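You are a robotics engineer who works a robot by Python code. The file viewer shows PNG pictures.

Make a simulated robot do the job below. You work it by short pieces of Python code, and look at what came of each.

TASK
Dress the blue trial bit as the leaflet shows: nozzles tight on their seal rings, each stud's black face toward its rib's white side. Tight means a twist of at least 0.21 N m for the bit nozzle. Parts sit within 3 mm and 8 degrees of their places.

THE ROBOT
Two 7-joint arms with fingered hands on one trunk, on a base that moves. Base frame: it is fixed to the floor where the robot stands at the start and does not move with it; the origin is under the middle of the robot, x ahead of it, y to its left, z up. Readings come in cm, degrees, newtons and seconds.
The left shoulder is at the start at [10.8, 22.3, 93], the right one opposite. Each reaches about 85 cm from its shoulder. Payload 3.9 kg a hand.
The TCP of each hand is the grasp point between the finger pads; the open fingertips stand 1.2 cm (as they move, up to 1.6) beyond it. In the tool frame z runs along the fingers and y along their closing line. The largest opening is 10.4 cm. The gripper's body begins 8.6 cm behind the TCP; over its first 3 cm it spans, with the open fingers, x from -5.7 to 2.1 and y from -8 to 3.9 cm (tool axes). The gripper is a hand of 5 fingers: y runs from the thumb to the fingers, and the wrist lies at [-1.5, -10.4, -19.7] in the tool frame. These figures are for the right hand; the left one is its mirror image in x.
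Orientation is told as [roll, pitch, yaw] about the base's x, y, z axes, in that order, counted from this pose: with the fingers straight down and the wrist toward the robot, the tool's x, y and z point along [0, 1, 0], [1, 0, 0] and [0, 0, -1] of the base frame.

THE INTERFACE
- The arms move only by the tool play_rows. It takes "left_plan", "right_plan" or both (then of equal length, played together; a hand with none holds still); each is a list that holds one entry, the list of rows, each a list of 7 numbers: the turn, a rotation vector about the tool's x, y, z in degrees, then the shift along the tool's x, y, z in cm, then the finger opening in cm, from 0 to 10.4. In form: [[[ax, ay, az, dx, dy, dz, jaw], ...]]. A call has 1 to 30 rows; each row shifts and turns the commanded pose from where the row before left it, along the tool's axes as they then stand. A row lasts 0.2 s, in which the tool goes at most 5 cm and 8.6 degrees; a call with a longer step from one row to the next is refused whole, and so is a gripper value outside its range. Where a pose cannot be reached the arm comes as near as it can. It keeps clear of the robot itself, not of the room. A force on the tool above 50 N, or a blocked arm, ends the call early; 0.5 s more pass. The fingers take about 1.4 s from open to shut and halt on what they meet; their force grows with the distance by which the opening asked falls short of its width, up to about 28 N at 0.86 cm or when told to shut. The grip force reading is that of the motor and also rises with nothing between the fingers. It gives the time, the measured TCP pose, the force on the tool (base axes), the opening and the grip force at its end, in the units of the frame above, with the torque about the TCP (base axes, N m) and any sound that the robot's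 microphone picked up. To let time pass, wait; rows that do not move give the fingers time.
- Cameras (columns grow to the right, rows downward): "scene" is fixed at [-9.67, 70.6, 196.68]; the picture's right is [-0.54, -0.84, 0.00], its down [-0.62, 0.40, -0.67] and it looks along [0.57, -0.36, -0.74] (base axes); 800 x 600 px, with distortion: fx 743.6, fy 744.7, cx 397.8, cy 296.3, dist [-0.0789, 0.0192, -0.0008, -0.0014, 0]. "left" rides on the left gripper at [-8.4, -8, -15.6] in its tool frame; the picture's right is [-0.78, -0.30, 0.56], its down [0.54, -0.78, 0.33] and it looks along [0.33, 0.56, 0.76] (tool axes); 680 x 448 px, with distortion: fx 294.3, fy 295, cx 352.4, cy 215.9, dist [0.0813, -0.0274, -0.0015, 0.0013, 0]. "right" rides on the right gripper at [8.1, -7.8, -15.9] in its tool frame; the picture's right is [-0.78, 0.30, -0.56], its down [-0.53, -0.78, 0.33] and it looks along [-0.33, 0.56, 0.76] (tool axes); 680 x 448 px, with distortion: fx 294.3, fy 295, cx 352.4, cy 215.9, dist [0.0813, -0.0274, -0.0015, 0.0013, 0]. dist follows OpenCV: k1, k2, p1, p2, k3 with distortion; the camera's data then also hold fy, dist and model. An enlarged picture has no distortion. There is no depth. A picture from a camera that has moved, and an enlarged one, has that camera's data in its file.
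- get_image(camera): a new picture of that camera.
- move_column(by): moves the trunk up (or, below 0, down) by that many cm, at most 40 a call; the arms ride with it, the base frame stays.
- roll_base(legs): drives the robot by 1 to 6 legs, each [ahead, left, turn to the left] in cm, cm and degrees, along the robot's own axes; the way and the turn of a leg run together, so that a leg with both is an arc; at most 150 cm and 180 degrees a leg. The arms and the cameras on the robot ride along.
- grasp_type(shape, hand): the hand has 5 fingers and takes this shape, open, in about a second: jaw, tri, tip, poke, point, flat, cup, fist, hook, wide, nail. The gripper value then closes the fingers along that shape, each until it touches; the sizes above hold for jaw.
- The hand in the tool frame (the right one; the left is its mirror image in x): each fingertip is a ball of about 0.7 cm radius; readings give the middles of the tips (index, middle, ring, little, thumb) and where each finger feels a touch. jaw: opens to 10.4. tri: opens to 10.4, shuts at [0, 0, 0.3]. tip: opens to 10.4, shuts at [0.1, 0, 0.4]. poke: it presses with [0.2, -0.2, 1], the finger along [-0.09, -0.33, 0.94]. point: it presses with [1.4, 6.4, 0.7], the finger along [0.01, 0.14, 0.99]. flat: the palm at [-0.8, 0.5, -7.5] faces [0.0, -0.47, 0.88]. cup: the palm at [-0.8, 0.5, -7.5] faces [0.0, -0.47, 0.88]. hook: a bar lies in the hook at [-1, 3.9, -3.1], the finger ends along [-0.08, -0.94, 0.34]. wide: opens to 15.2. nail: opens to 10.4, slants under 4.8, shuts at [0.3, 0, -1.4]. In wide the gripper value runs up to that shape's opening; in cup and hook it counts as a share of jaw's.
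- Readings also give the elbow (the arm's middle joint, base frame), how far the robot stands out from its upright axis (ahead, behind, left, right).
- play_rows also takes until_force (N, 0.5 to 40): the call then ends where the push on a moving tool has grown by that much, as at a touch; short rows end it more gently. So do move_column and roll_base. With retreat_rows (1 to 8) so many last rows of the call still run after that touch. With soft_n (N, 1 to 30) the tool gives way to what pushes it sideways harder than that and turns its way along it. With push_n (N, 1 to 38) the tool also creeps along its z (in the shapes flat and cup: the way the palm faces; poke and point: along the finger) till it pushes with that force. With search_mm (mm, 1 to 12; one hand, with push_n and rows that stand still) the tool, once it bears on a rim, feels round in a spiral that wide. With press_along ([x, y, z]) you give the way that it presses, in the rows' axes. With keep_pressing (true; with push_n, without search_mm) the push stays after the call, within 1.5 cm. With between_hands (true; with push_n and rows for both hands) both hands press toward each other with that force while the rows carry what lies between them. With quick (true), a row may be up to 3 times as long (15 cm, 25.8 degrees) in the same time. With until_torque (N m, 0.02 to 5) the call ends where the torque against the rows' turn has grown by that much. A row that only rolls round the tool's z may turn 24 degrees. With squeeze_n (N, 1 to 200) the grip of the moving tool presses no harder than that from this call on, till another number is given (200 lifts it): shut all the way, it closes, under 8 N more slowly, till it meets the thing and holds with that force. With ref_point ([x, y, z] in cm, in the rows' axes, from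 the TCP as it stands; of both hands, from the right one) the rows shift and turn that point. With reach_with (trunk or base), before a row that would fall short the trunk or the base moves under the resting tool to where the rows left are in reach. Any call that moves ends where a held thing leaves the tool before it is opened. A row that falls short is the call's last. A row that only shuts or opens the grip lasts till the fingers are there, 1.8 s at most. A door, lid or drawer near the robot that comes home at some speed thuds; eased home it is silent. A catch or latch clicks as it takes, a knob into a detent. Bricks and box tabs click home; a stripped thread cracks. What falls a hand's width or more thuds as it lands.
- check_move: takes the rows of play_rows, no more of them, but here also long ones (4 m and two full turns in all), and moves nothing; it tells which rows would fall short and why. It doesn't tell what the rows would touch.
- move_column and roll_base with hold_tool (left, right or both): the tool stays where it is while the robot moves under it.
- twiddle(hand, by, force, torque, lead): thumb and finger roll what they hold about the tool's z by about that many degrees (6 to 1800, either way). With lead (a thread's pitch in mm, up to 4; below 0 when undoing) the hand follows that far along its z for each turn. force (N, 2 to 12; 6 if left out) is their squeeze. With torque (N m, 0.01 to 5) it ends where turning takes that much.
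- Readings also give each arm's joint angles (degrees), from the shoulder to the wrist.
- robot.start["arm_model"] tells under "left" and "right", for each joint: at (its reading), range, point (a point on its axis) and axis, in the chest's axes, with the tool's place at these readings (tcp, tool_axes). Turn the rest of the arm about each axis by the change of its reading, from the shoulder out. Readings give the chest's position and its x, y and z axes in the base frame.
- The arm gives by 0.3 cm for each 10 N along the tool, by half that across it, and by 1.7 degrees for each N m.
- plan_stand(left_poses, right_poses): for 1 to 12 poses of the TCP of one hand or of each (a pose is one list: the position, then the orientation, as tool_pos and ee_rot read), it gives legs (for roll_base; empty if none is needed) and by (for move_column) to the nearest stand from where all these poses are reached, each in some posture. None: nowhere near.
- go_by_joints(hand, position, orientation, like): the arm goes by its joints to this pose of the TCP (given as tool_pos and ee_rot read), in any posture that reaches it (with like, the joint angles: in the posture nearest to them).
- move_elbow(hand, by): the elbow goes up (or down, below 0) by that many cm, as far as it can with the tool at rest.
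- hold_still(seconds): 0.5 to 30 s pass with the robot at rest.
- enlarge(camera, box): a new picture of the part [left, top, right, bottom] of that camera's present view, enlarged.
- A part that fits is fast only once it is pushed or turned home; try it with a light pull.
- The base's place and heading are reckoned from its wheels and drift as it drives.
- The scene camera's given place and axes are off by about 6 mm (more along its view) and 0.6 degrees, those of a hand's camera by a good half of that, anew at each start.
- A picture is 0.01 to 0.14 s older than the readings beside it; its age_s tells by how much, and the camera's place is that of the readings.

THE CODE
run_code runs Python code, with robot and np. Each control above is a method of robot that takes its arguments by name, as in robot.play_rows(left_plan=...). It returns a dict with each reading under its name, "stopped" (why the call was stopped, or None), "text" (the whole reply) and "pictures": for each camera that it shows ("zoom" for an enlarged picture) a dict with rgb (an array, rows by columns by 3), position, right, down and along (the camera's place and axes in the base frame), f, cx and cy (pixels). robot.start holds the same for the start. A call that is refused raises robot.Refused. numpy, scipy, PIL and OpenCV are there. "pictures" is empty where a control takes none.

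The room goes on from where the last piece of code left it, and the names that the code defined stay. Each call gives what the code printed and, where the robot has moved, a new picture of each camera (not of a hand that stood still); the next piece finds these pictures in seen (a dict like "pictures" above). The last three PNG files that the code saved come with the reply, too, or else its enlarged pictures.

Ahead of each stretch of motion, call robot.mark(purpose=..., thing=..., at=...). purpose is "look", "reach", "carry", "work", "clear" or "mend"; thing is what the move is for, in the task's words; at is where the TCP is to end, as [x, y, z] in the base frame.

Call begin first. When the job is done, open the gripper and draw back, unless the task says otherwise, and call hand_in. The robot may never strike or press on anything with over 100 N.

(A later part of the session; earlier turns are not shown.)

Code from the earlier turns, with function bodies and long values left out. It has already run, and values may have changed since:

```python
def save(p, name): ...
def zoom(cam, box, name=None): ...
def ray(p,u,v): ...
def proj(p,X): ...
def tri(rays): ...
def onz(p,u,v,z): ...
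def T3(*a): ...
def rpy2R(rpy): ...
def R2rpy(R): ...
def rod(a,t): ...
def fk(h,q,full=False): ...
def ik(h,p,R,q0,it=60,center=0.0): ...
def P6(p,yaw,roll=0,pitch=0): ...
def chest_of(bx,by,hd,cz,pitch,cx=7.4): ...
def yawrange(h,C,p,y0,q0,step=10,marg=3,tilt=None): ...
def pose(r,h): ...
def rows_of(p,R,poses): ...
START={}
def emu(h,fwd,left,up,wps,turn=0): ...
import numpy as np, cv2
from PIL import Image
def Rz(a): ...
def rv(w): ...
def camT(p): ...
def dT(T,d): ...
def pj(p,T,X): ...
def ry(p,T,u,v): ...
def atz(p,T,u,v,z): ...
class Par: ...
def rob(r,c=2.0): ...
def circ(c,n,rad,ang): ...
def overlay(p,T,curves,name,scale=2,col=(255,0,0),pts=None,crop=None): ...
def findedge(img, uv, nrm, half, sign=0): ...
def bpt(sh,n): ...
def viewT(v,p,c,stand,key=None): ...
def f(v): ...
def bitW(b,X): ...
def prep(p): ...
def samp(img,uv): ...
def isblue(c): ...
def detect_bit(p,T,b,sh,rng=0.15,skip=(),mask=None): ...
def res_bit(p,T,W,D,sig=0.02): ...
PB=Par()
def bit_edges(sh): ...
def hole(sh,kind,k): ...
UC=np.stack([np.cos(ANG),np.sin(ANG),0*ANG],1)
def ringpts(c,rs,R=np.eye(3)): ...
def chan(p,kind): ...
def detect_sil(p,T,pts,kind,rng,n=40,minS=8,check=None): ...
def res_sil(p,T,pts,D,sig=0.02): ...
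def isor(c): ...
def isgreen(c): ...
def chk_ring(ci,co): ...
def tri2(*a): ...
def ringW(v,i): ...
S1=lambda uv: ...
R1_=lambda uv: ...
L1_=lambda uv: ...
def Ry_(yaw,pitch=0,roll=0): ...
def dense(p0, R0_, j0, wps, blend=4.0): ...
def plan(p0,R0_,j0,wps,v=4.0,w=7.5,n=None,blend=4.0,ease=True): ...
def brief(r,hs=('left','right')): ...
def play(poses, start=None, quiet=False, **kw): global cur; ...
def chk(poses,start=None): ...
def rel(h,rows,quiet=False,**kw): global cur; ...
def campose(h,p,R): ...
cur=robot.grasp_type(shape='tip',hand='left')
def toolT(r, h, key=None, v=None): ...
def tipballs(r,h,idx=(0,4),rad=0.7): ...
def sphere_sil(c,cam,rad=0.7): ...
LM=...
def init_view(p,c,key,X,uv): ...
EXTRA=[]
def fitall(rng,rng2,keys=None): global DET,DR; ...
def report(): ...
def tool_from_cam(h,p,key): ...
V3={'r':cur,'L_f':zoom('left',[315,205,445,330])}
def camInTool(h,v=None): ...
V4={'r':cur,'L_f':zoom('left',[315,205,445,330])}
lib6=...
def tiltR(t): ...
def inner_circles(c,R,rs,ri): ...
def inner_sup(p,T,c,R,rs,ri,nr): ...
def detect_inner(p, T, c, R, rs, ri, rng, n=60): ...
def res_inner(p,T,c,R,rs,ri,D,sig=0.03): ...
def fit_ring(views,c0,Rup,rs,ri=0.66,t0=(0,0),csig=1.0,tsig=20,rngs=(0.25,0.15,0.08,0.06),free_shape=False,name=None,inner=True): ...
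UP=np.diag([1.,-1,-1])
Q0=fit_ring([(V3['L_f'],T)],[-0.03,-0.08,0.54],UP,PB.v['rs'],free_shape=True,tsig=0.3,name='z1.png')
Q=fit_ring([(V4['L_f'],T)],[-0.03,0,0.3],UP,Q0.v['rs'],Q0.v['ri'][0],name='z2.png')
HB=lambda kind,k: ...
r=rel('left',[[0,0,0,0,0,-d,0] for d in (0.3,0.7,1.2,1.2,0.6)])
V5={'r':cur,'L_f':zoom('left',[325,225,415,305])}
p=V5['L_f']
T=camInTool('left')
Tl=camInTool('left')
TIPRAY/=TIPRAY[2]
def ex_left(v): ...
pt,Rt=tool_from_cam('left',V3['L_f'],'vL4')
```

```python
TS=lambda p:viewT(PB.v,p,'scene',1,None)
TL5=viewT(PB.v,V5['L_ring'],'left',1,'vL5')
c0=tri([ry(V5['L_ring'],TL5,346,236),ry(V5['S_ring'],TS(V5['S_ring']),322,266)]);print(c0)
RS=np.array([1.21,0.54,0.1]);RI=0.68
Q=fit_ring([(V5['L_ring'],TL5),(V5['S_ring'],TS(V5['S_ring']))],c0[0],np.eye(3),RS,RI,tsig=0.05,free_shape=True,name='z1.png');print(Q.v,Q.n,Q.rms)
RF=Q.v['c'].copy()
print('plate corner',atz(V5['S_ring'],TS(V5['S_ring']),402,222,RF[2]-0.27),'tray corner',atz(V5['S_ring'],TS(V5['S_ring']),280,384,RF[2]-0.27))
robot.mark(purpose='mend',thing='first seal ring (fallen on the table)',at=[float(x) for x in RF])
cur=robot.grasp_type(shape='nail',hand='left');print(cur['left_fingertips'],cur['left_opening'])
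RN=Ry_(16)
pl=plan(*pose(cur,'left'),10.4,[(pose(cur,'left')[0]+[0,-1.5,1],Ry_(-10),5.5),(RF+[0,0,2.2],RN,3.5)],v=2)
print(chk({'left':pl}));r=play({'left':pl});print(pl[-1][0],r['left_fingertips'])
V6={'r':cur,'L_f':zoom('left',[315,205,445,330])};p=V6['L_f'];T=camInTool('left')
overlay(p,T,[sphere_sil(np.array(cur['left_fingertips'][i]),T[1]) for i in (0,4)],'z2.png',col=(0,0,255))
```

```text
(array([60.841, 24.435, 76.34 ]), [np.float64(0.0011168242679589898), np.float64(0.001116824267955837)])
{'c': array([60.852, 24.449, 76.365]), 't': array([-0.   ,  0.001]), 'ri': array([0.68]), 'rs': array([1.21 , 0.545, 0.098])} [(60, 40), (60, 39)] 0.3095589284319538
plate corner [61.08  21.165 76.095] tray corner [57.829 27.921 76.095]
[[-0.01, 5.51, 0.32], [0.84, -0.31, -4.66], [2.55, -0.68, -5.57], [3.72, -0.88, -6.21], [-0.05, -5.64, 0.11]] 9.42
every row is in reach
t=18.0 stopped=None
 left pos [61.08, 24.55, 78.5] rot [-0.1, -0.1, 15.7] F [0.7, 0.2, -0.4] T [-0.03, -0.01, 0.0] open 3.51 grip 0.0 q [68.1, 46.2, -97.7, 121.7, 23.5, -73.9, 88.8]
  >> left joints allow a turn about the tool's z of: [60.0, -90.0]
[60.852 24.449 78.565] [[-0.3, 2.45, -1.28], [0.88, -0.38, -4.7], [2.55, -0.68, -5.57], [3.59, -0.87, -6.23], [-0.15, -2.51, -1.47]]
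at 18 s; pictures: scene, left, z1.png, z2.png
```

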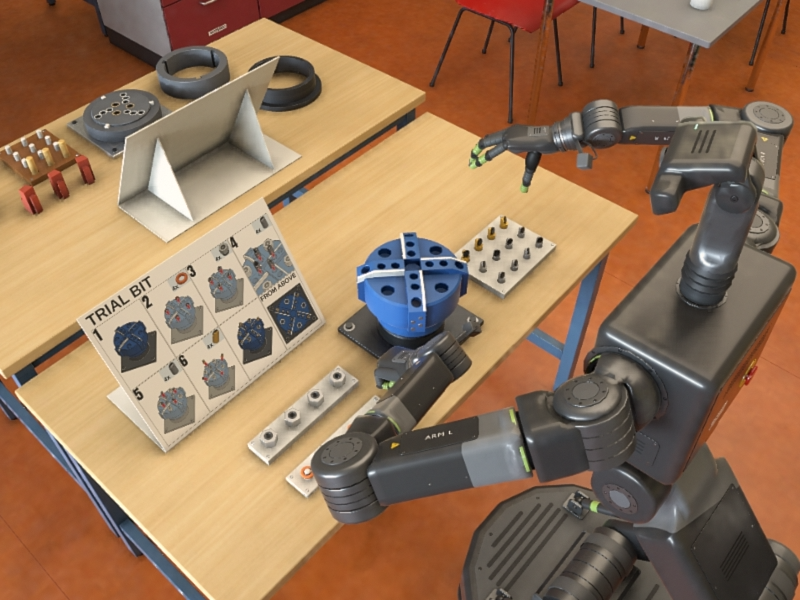

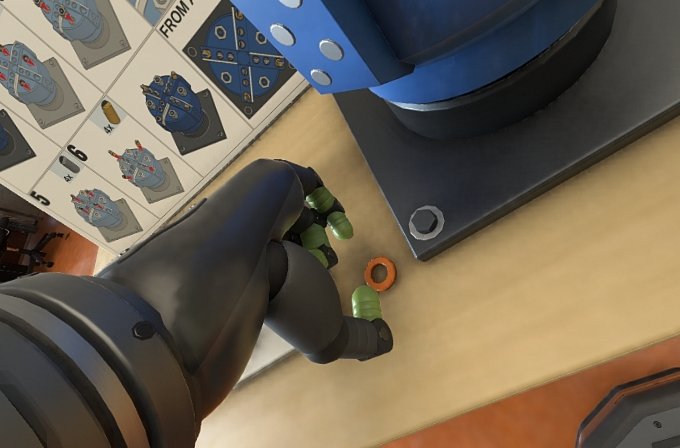

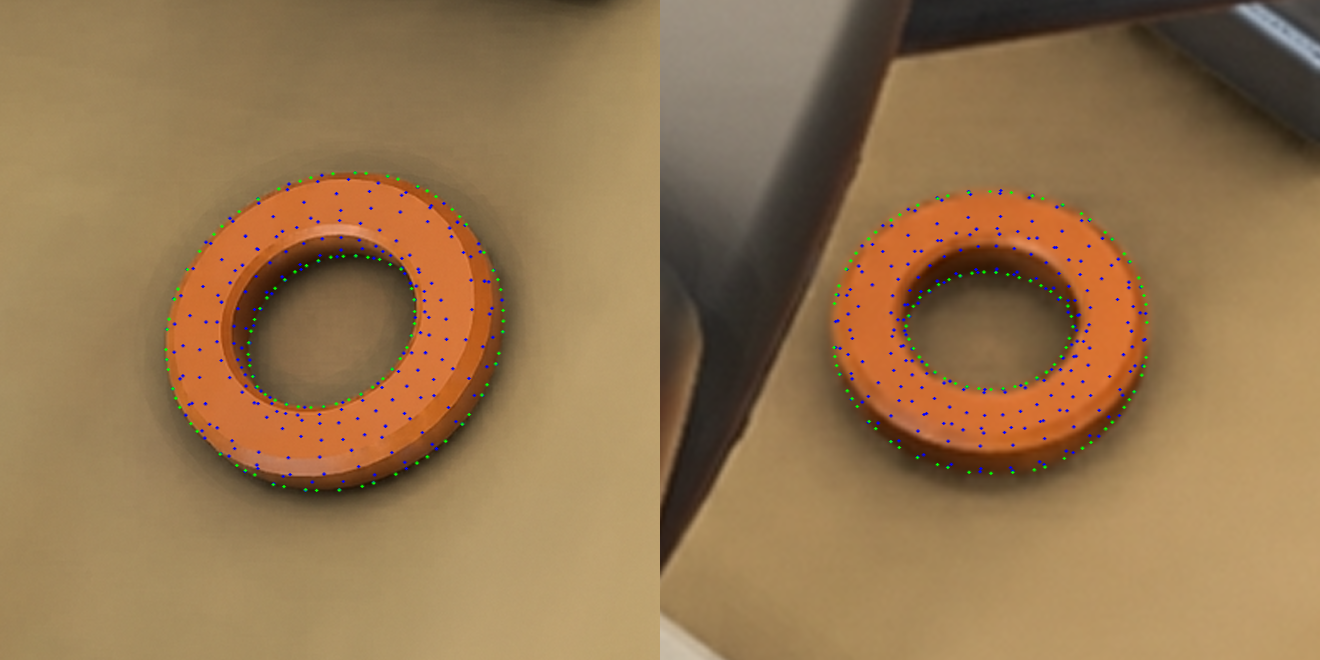

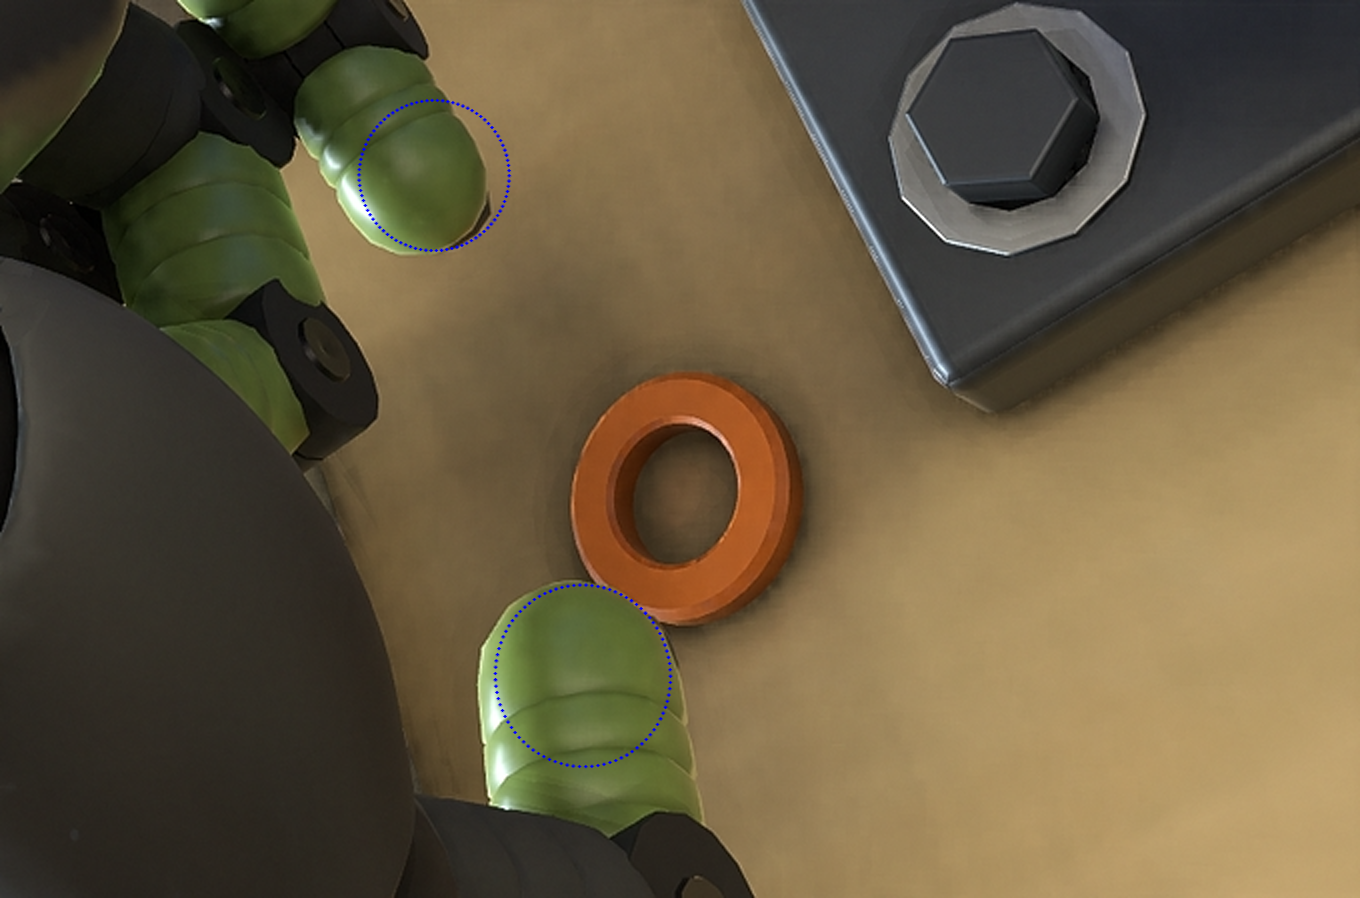

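```python
def ring_in_tool(p,h,ztool,zs=0.05,name=None,c0=None):
    T=camInTool(h)
    return fit_ring([(p,T)],c0,UP,RS,RI,csig=[1,1,zs],tsig=0.3,name=name)
pt,Rt=pose(cur,'left');c0=Rt.T@(RF-pt);print(c0)
Q=ring_in_tool(V6['L_f'],'left',c0[2],0.1,c0=c0);print(Q.v['c'],Q.n,Q.rms)
c=Q.v['c'];d=c-np.array([-0.2,-0.03,-0.5-0.27+0.4]);print(d)
r=rel('left',[[0,0,0,d[0]*0.6,d[1]*0.6,d[2]*0.35,3.5],[0,0,0,d[0]*0.4,d[1]*0.4,d[2]*0.45,3.5],[0,0,0,0,0,d[2]*0.2,3.5]])
r=rel('left',[[0,0,0,0,0,0,3.5]]*3,push_n=3);print(r['left_fingertips'])
V7={'r':cur,'L_f':zoom('left',[315,205,445,330])};p=V7['L_f'];T=camInTool('left')
overlay(p,T,[sphere_sil(np.array(cur['left_fingertips'][i]),T[1]) for i in (0,4)],'z2.png',col=(0,0,255))
pt,Rt=pose(cur,'left');c0=Rt.T@(RF-pt);Q=ring_in_tool(p,'left',c0[2],0.1,c0=c0);print(c0,Q.v['c'],Q.n,Q.rms)
```

```text
[-0.032 -0.25   2.135]
[-0.042 -0.099  2.119] [(54, 35)] 0.6155118599837471
[ 0.158 -0.069  2.489]
t=18.9 stopped=None
 left pos [60.91, 24.66, 76.09] rot [-0.1, -0.1, 15.7] F [-0.2, 0.6, -0.2] T [0.04, -0.02, 0.0] open 3.51 grip 0.1 q [65.4, 45.7, -98.4, 119.0, 20.3, -71.6, 89.4]
  >> left joints allow a turn about the tool's z of: [60.0, -100.0]
t=19.8 stopped=None
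 left pos [60.79, 24.61, 75.74] rot [-0.1, 0.0, 15.7] F [0.3, -0.4, -0.5] T [0.02, 0.01, -0.02] open 3.51 grip 0.1 q [64.9, 45.7, -98.6, 118.7, 19.7, -71.2, 89.5]
  >> left_mean force: [0.02, -0.23, -0.21]
  >> right_mean force: [-0.14, 0.03, -0.36]
  >> left joints allow a turn about the tool's z of: [60.0, -100.0]
[[-0.3, 2.45, -1.28], [0.88, -0.38, -4.7], [2.55, -0.68, -5.57], [3.59, -0.87, -6.23], [-0.15, -2.51, -1.47]]
[-0.173  0.016 -0.625] [-0.296  0.001 -0.564] [(54, 36)] 0.6465135010915046
at 20 s; pictures: scene, left, z2.png
```

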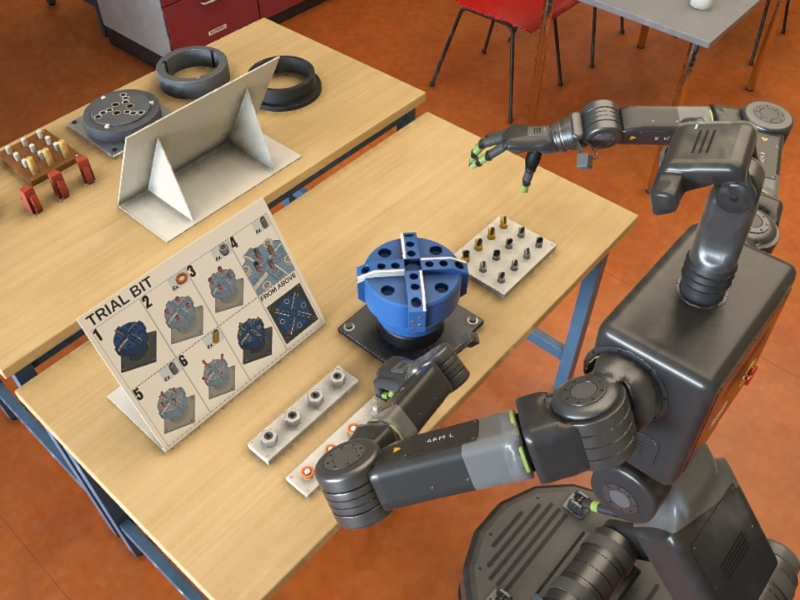

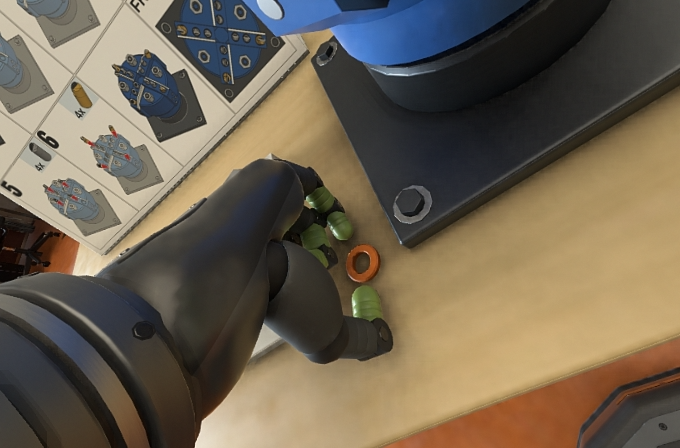

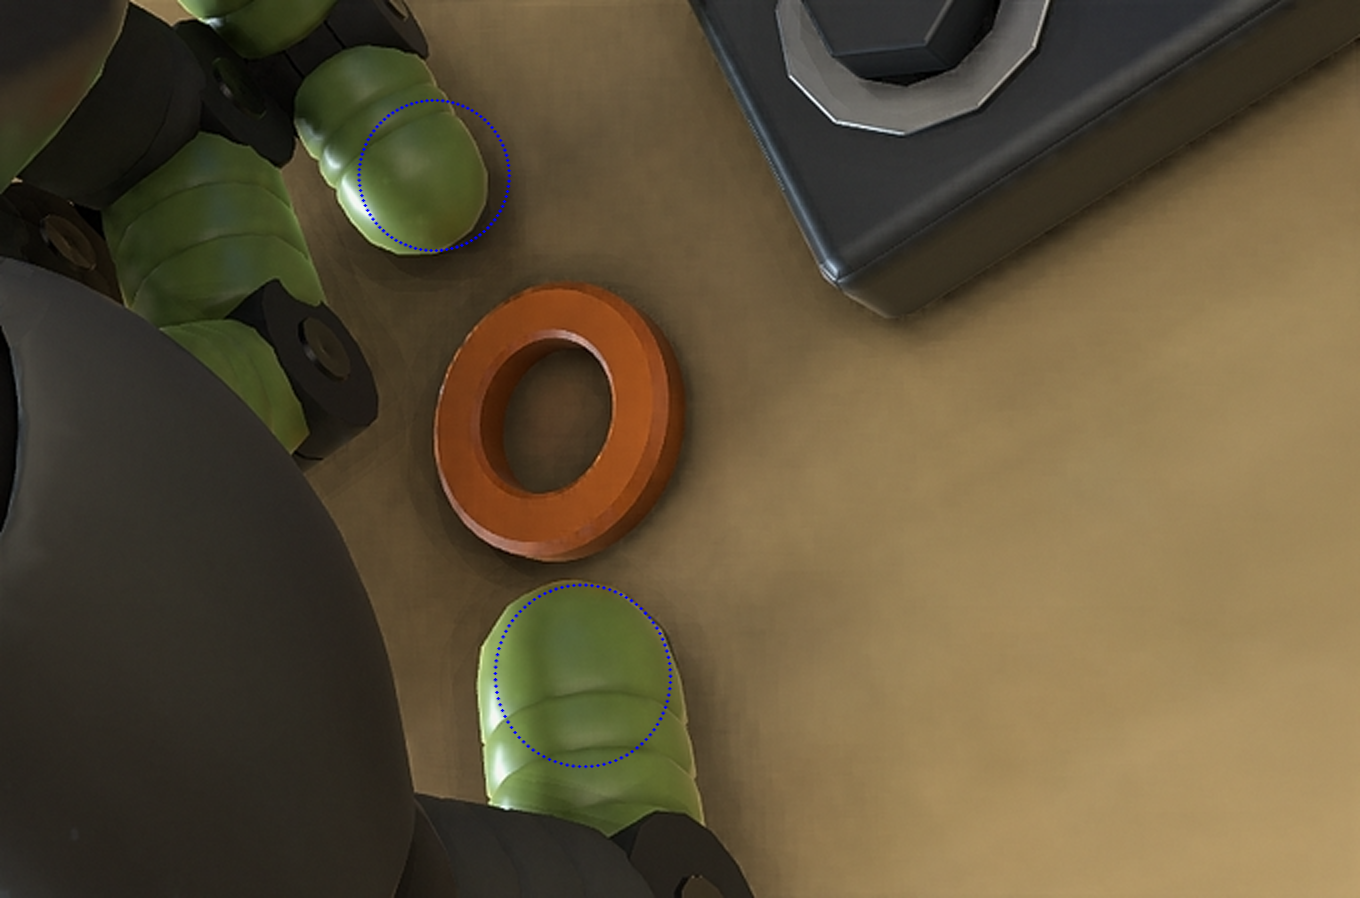

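```python
r=rel('left',[[0,0,0,-0.08,0,0.1,3.5]]+[[0,0,0,0,0,0,3.5]]*5,push_n=3)
if r['left_mean force'][2]<1.5 and r['left_force'][2]<2: r=rel('left',[[0,0,0,0,0,0,3.5]]*5,push_n=3)
V7b={'r':cur,'L_f':zoom('left',[315,205,445,330])}
r=rel('left',[[0,0,0,0,0,0,0]]+[[0,0,0,0,0,0,0]]*2,push_n=3,squeeze_n=5);print(r['left_fingertips'])
V8={'r':cur,'L_f':zoom('left',[315,215,425,315])};p=V8['L_f'];T=camInTool('left')
overlay(p,T,[sphere_sil(np.array(cur['left_fingertips'][i]),T[1]) for i in (0,4)],'z2.png',col=(0,0,255))
Q=ring_in_tool(V7b['L_f'],'left',0,0.3,c0=[-.2,0,-.8]);print(Q.v['c'],Q.n,Q.rms)
Q=fit_ring([(p,T)],Q.v['c'],UP,RS,RI,csig=[1,1,.1],name='z1.png');print(Q.v,Q.n,Q.rms)
```

```text
t=21.4 stopped=None
 left pos [60.85, 24.67, 75.33] rot [-0.2, -0.2, 15.7] F [0.2, 0.3, 3.0] T [0.01, -0.02, 0.0] open 3.57 grip 0.1 q [64.3, 45.4, -98.6, 118.1, 19.0, -71.0, 89.8]
  >> left_mean force: [0.43, 0.02, 1.99]
  >> left_touch: [[-0.52, 2.11, -0.68], -, -, -, -]
  >> right_mean force: [-0.07, -0.11, 0.27]
  >> left joints allow a turn about the tool's z of: [60.0, -100.0]
t=23.3 stopped=None
 left pos [60.81, 24.66, 75.37] rot [-0.1, -0.1, 15.7] F [-0.7, 1.2, 4.0] T [-0.01, -0.07, 0.02] open 1.83 grip 5.2 q [64.3, 45.4, -98.5, 118.2, 19.2, -71.1, 89.7]
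  >> left_mean force: [-0.2, 0.67, 3.82]
  >> left_touch: [[-0.24, 1.05, -1.05], -, -, -, [-0.2, -1.2, -0.99]]
  >> right_mean force: [0.24, 0.36, -0.08]
  >> left joints allow a turn about the tool's z of: [60.0, -100.0]
[[-0.27, 1.68, -1.42], [0.87, -0.33, -5.5], [2.51, -0.65, -6.18], [3.56, -0.65, -6.9], [-0.36, -1.76, -1.54]]
[-0.189 -0.012 -0.93 ] [(55, 35)] 0.6603420064133342
{'c': array([-0.202,  0.026, -0.751]), 't': array([-0.069, -1.488]), 'ri': array([0.68]), 'rs': array([1.21, 0.54, 0.1 ])} [(42, 34)] 0.6186405884982643
at 23 s; pictures: scene, left, z2.png, z1.png
```

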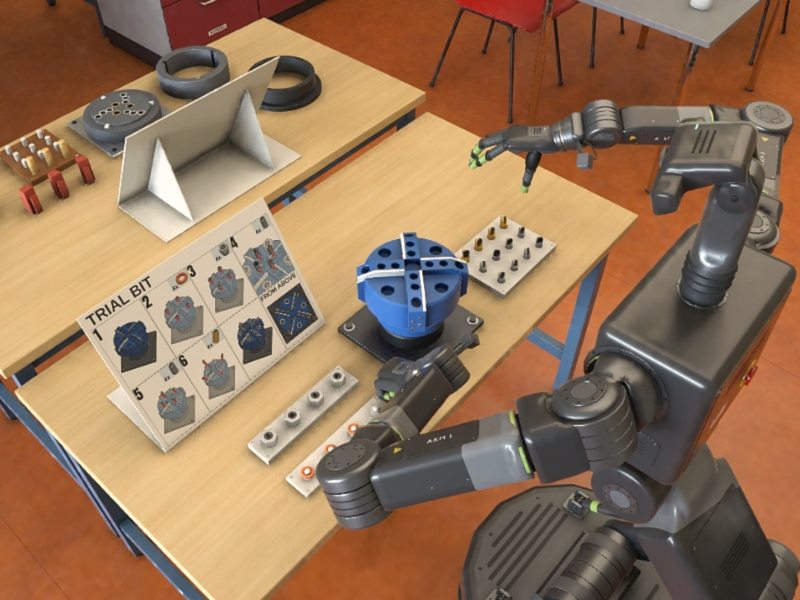

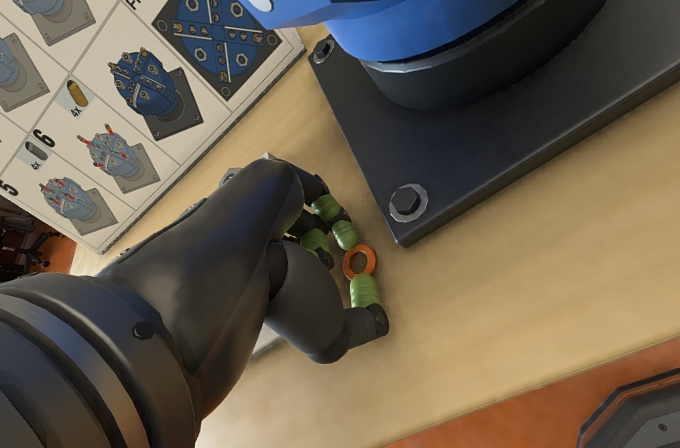

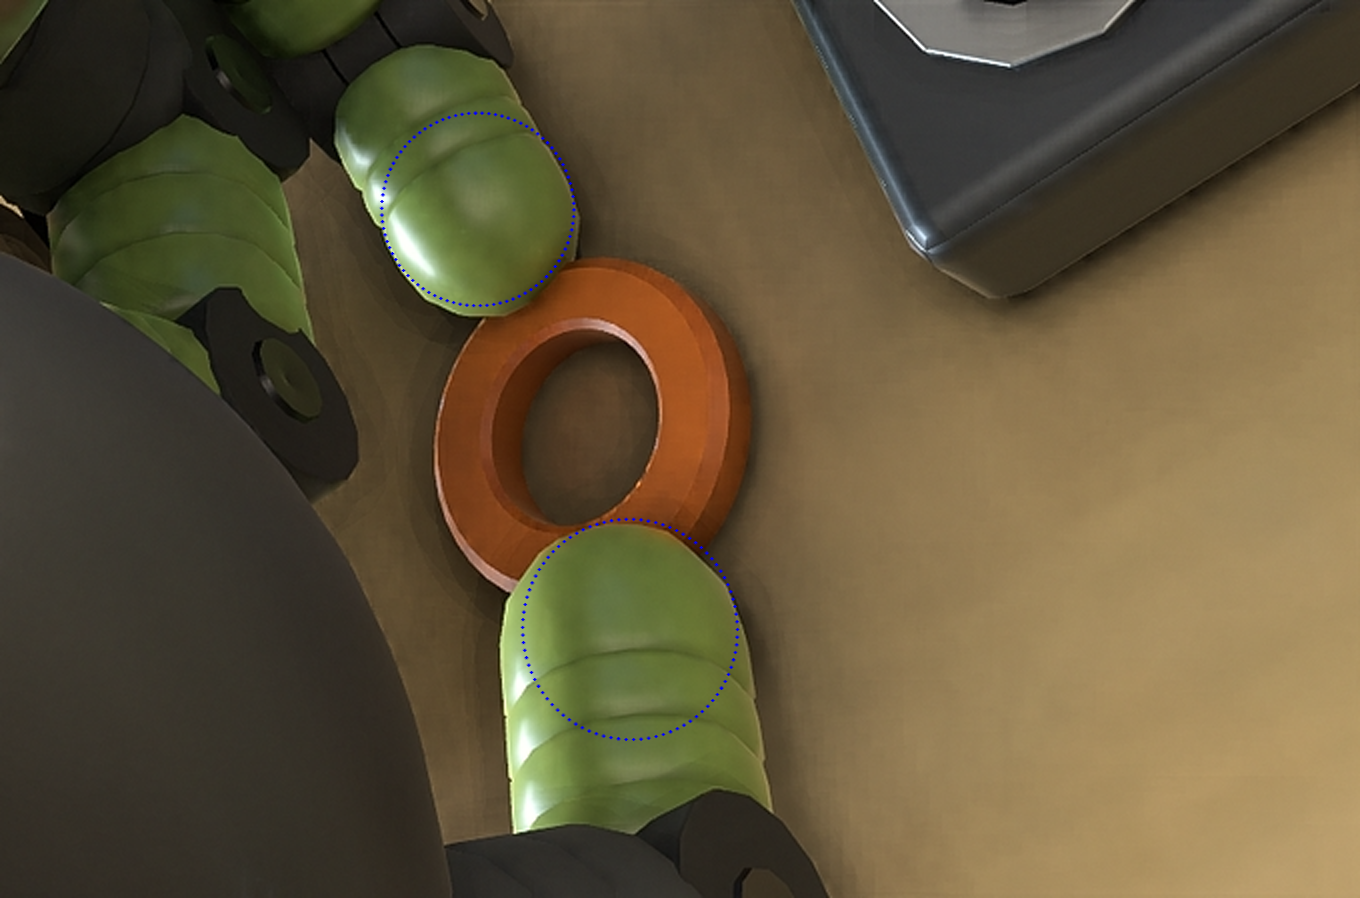

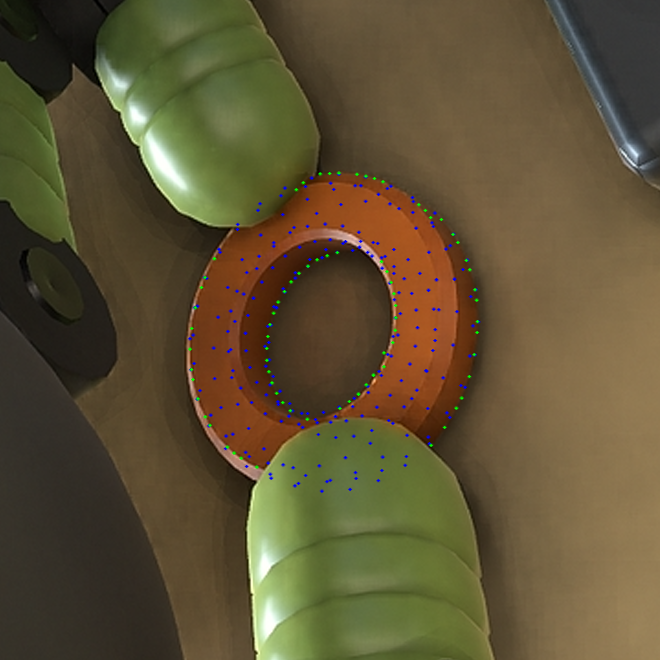

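```python
r=rel('left',[[0,0,0,0,0,-d,0] for d in (0.4,0.8,0.8,0.6)]);print(r['left_fingertips'])
V9={'r':cur,'L_f':zoom('left',[315,215,425,315])};p=V9['L_f'];T=camInTool('left')
overlay(p,T,[sphere_sil(np.array(cur['left_fingertips'][i]),T[1]) for i in (0,4)],'z2.png',col=(0,0,255))
if not r['stopped']:
    Q=fit_ring([(p,T)],Q.v['c'],UP,RS,RI,csig=[1,1,.1],name='z1.png');print(Q.v,Q.n,Q.rms)
```

```text
t=24.5 stopped=None
 left pos [60.81, 24.61, 77.91] rot [-0.1, -0.1, 15.7] F [-0.9, 0.1, -0.2] T [0.0, -0.01, -0.01] open 1.74 grip 5.5 q [66.4, 46.5, -96.7, 121.3, 22.4, -73.6, 88.2]
  >> left_touch: [[0.14, 1.11, -0.76], -, -, -, [-0.13, -1.22, -0.9]]
  >> left joints allow a turn about the tool's z of: [60.0, -100.0]
[[-0.32, 1.64, -1.41], [0.98, -0.34, -5.71], [2.56, -0.61, -6.44], [3.62, -0.68, -6.98], [-0.36, -1.76, -1.54]]
{'c': array([-0.174,  0.105, -0.571]), 't': array([ 4.9 , -8.24]), 'ri': array([0.68]), 'rs': array([1.21, 0.54, 0.1 ])} [(43, 34)] 0.5415485027963963
at 24 s; pictures: scene, left, z2.png, z1.png
```

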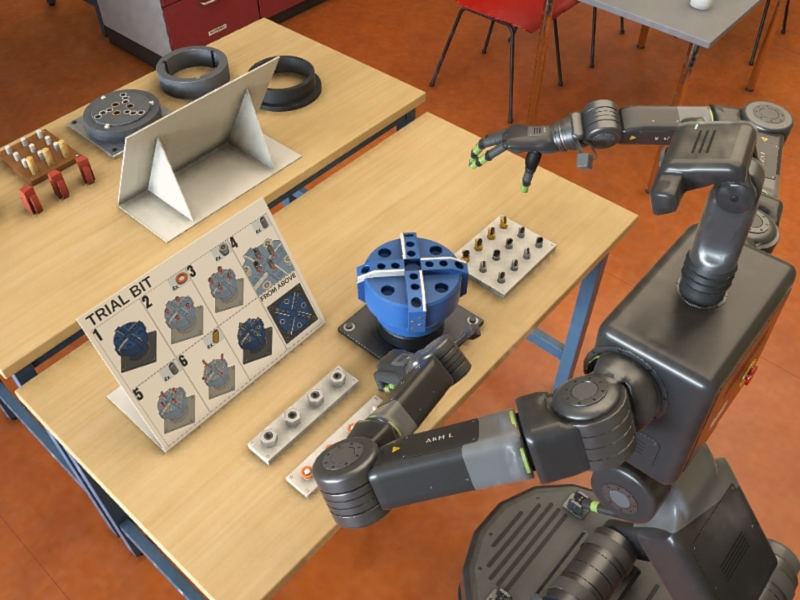

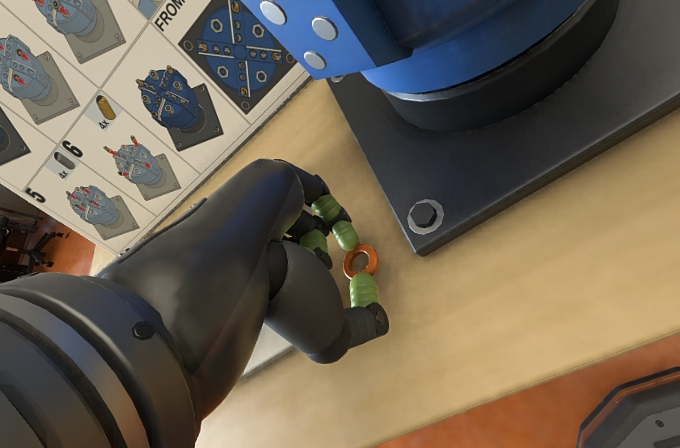

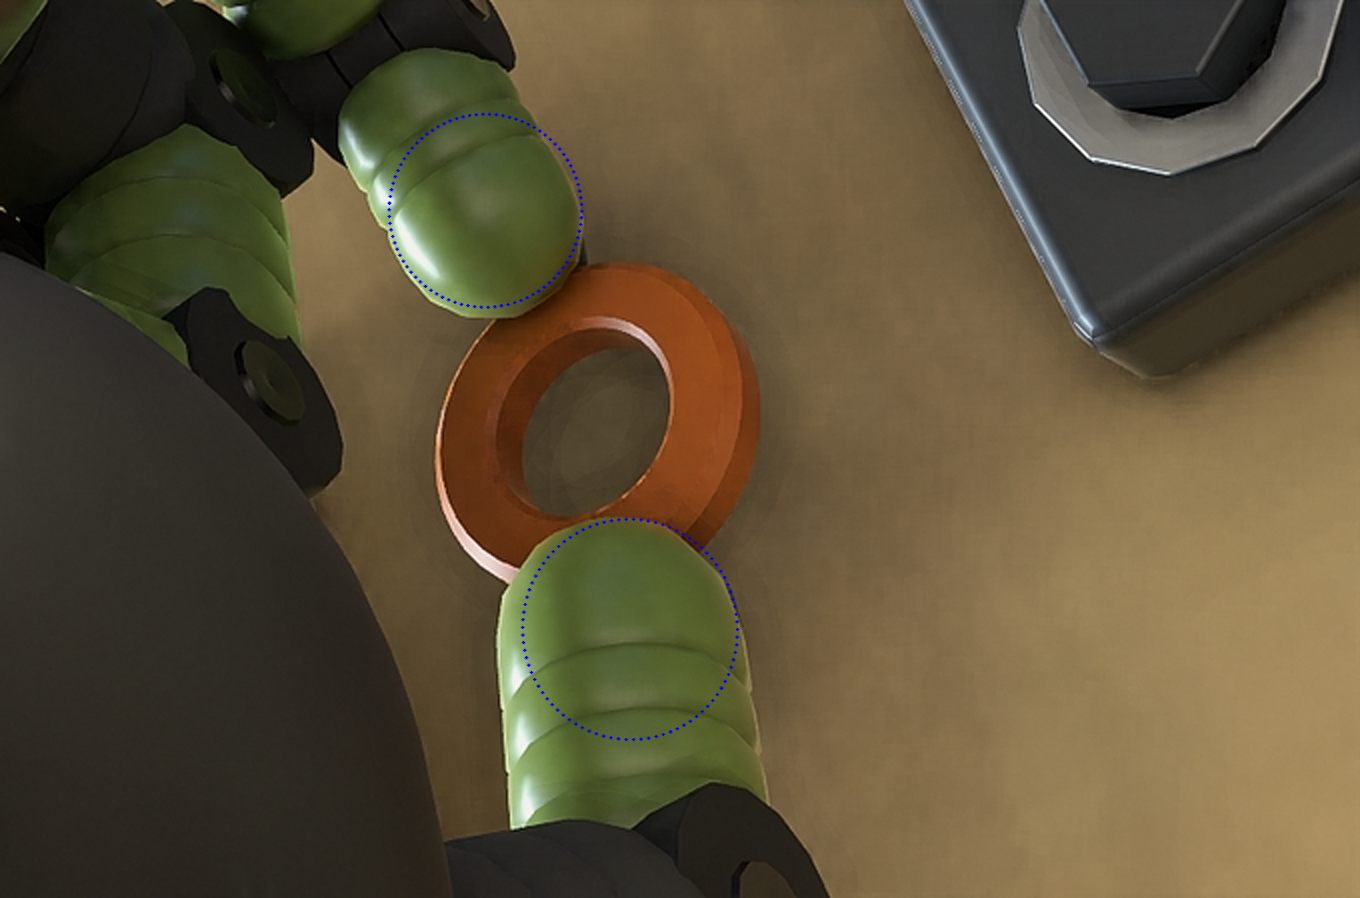

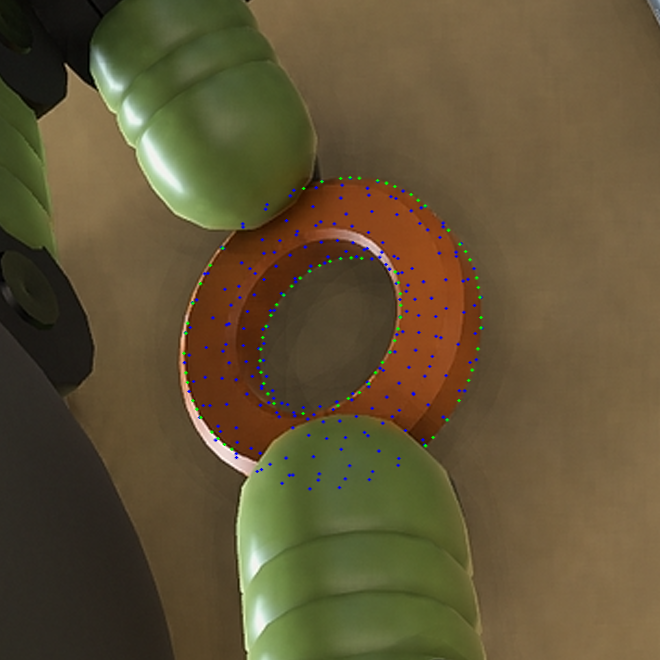

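```python
H=HB('n',3);RN=Ry_(17);cin=np.array([-0.2,0.05,-0.7])
robot.mark(purpose='carry',thing='first seal ring',at=[float(x) for x in H+[0,0,-0.5]])
p0,R0c=pose(cur,'left');tg=H+[0,0,1.3]-RN@cin
pl=plan(p0,R0c,0,[(p0+[-1,1,19.5],RN,0,6),(tg+[0,0,3.5],RN,0,2.5),(tg,RN,0)],v=3.5)
print(len(pl),chk({'left':pl}));r=play({'left':pl});print(tg,r['left_fingertips'])
def zoom_at(cam,X,halfcm,T=None,p=None):
    p=p or seen_pic(cam);c=proj(p,X)[0];d=(np.array(X)-p['position'])@p['along'];s=max(p['f']*halfcm/d,38 if cam!='scene' else 50);W,Hh=p['rgb'].shape[1],p['rgb'].shape[0];a=W/Hh
    cx=np.clip(c[0],s*a,W-s*a) if s*a<W/2 else W/2;cy=np.clip(c[1],s,Hh-s) if s<Hh/2 else Hh/2
    return zoom(cam,[int(max(0,cx-s*a)),int(max(0,cy-s)),int(min(W,cx+s*a)),int(min(Hh,cy+s))])
def seen_pic(cam): return robot.get_image(camera=cam)['pictures'][cam]
V10={'r':cur,'L_f':zoom('left',[310,215,430,315]),'R_f':zoom_at('right',H+[0,0,1],3),'R_bit':zoom('right',[0,35,245,235])}
save(V10['L_f'],'z1.png');save(V10['R_f'],'z2.png')
```

```text
15 every row is in reach
t=28.5 stopped=None
 left pos [76.86, 7.32, 93.95] rot [0.2, 0.1, 17.4] F [0.1, 0.3, -0.2] T [-0.01, 0.01, -0.01] open 1.84 grip 4.6 q [87.6, 7.4, -86.8, 89.5, 47.9, -87.7, 82.8]
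  >> left_touch: [[0.17, 1.07, -0.92], -, -, -, [-0.13, -1.25, -0.84]]
  >> left joints allow a turn about the tool's z of: [140.0, -80.0]
[76.578  7.242 94.17 ] [[-0.38, 1.6, -1.4], [0.98, -0.34, -5.71], [2.38, -0.52, -6.37], [3.7, -0.63, -6.88], [-0.22, -1.81, -1.49]]
at 29 s; pictures: scene, left, z1.png, z2.png
```

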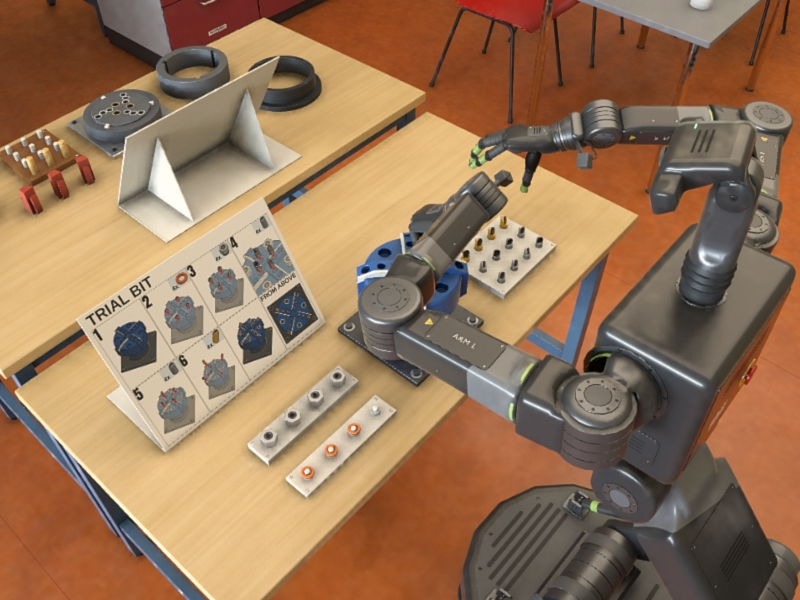

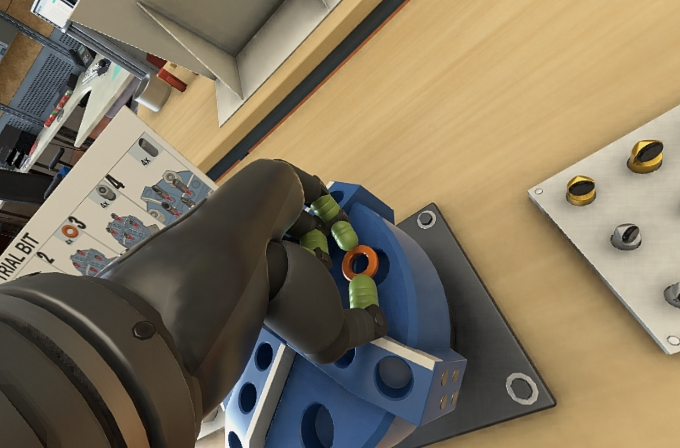

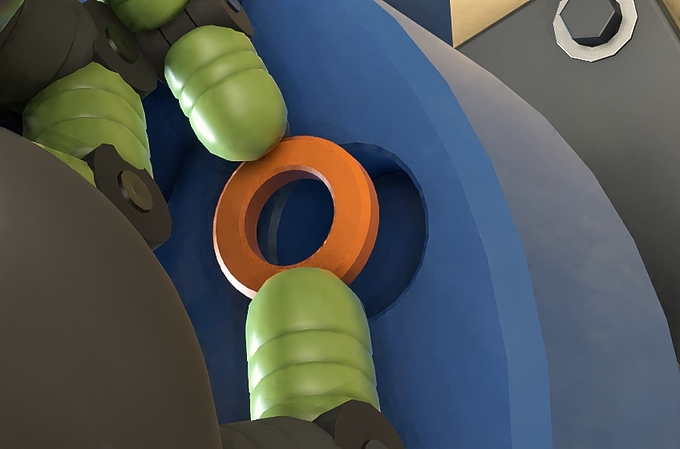

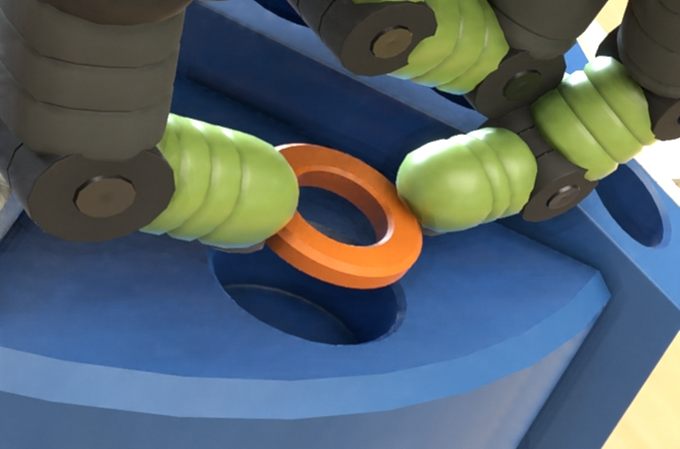

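```python
def locate(pics,cam,d0=None,sig=(.15,.15,.15,.25,.25,.25),rngs=(0.35,0.2,0.1,0.08),name=None,mask=None):
    Q=Par();Q.add('d',np.zeros(6) if d0 is None else d0,sig);b=PB.v['bit'];sh=PB.v['sh'];W=bitW(b,bit_edges(sh)[0])
    base=[dT(camT(p),PB.v[cam]) for p in pics]
    for rng in rngs:
        Ds=[detect_bit(p,dT(B,Q.v['d']),b,sh,rng,mask=mask) for p,B in zip(pics,base)]
        sg=max(0.03,rng*0.3)
        o=Q.solve(lambda v:np.concatenate([res_bit(p,dT(B,v['d']),W,D,sg) for p,B,D in zip(pics,base,Ds)]),max_nfev=20)
    if name: overlay(pics[0],dT(base[0],Q.v['d']),[W],name,pts=Ds[0]['uv'])
    print(' locate',cam,Q.v['d'],[len(D['idx']) for D in Ds],round(float(np.std(o.fun)),2))
    return Q.v['d']
def Tof(p,cam,d): return dT(dT(camT(p),PB.v[cam]),d)
V10['L_bit']=zoom('left',[220,300,450,447])
dR=locate([V10['R_bit'],V10['R_f']],'right',PB.v['vR3'],name='z2.png')
dL=locate([V10['L_bit'],V10['L_f']],'left',name='z3.png')
pt,Rt=pose(cur,'left')
Q=fit_ring([(V10['L_f'],Tof(V10['L_f'],'left',dL)),(V10['R_f'],Tof(V10['R_f'],'right',dR))],pt+Rt@cin,np.eye(3),RS,RI,name='z1.png',rngs=(0.4,0.25,0.15,0.08,0.06))
def tool_vis(h,p,d):
    Rc,tc=dT(camT(p),d);T=Tof(p,h,d);C=camInTool(h);R=T[0]@C[0].T;return T[1]-R@C[1],R
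pv,Rv=tool_vis('left',V10['L_f'],dL)
print(Q.v,Q.n,Q.rms);print('ring-hole',Q.v['c']-H,'tool',pv,R2rpy(Rv),'ring in tool',Rv.T@(Q.v['c']-pv),Rv.T@Q.R[:,2])
```

```text
locate right [-0.032 -0.117  0.006 -0.033  0.106 -0.008] [211, 30] 0.44
 locate left [-0.02   0.028  0.146  0.008  0.034 -0.007] [116, 10] 0.3
{'c': array([76.658,  7.137, 94.814]), 't': array([8.786, 3.929]), 'ri': array([0.68]), 'rs': array([1.21, 0.54, 0.1 ])} [(38, 30), (37, 7)] 0.7429288073066473
ring-hole [-0.027  0.071  1.244] tool [76.681  7.4   93.93 ] [ 0.122  0.066 17.401] ring in tool [-0.243 -0.102 -0.884] [-0.164  0.018 -0.986]
at 29 s; pictures: z2.png, z3.png, z1.png
```

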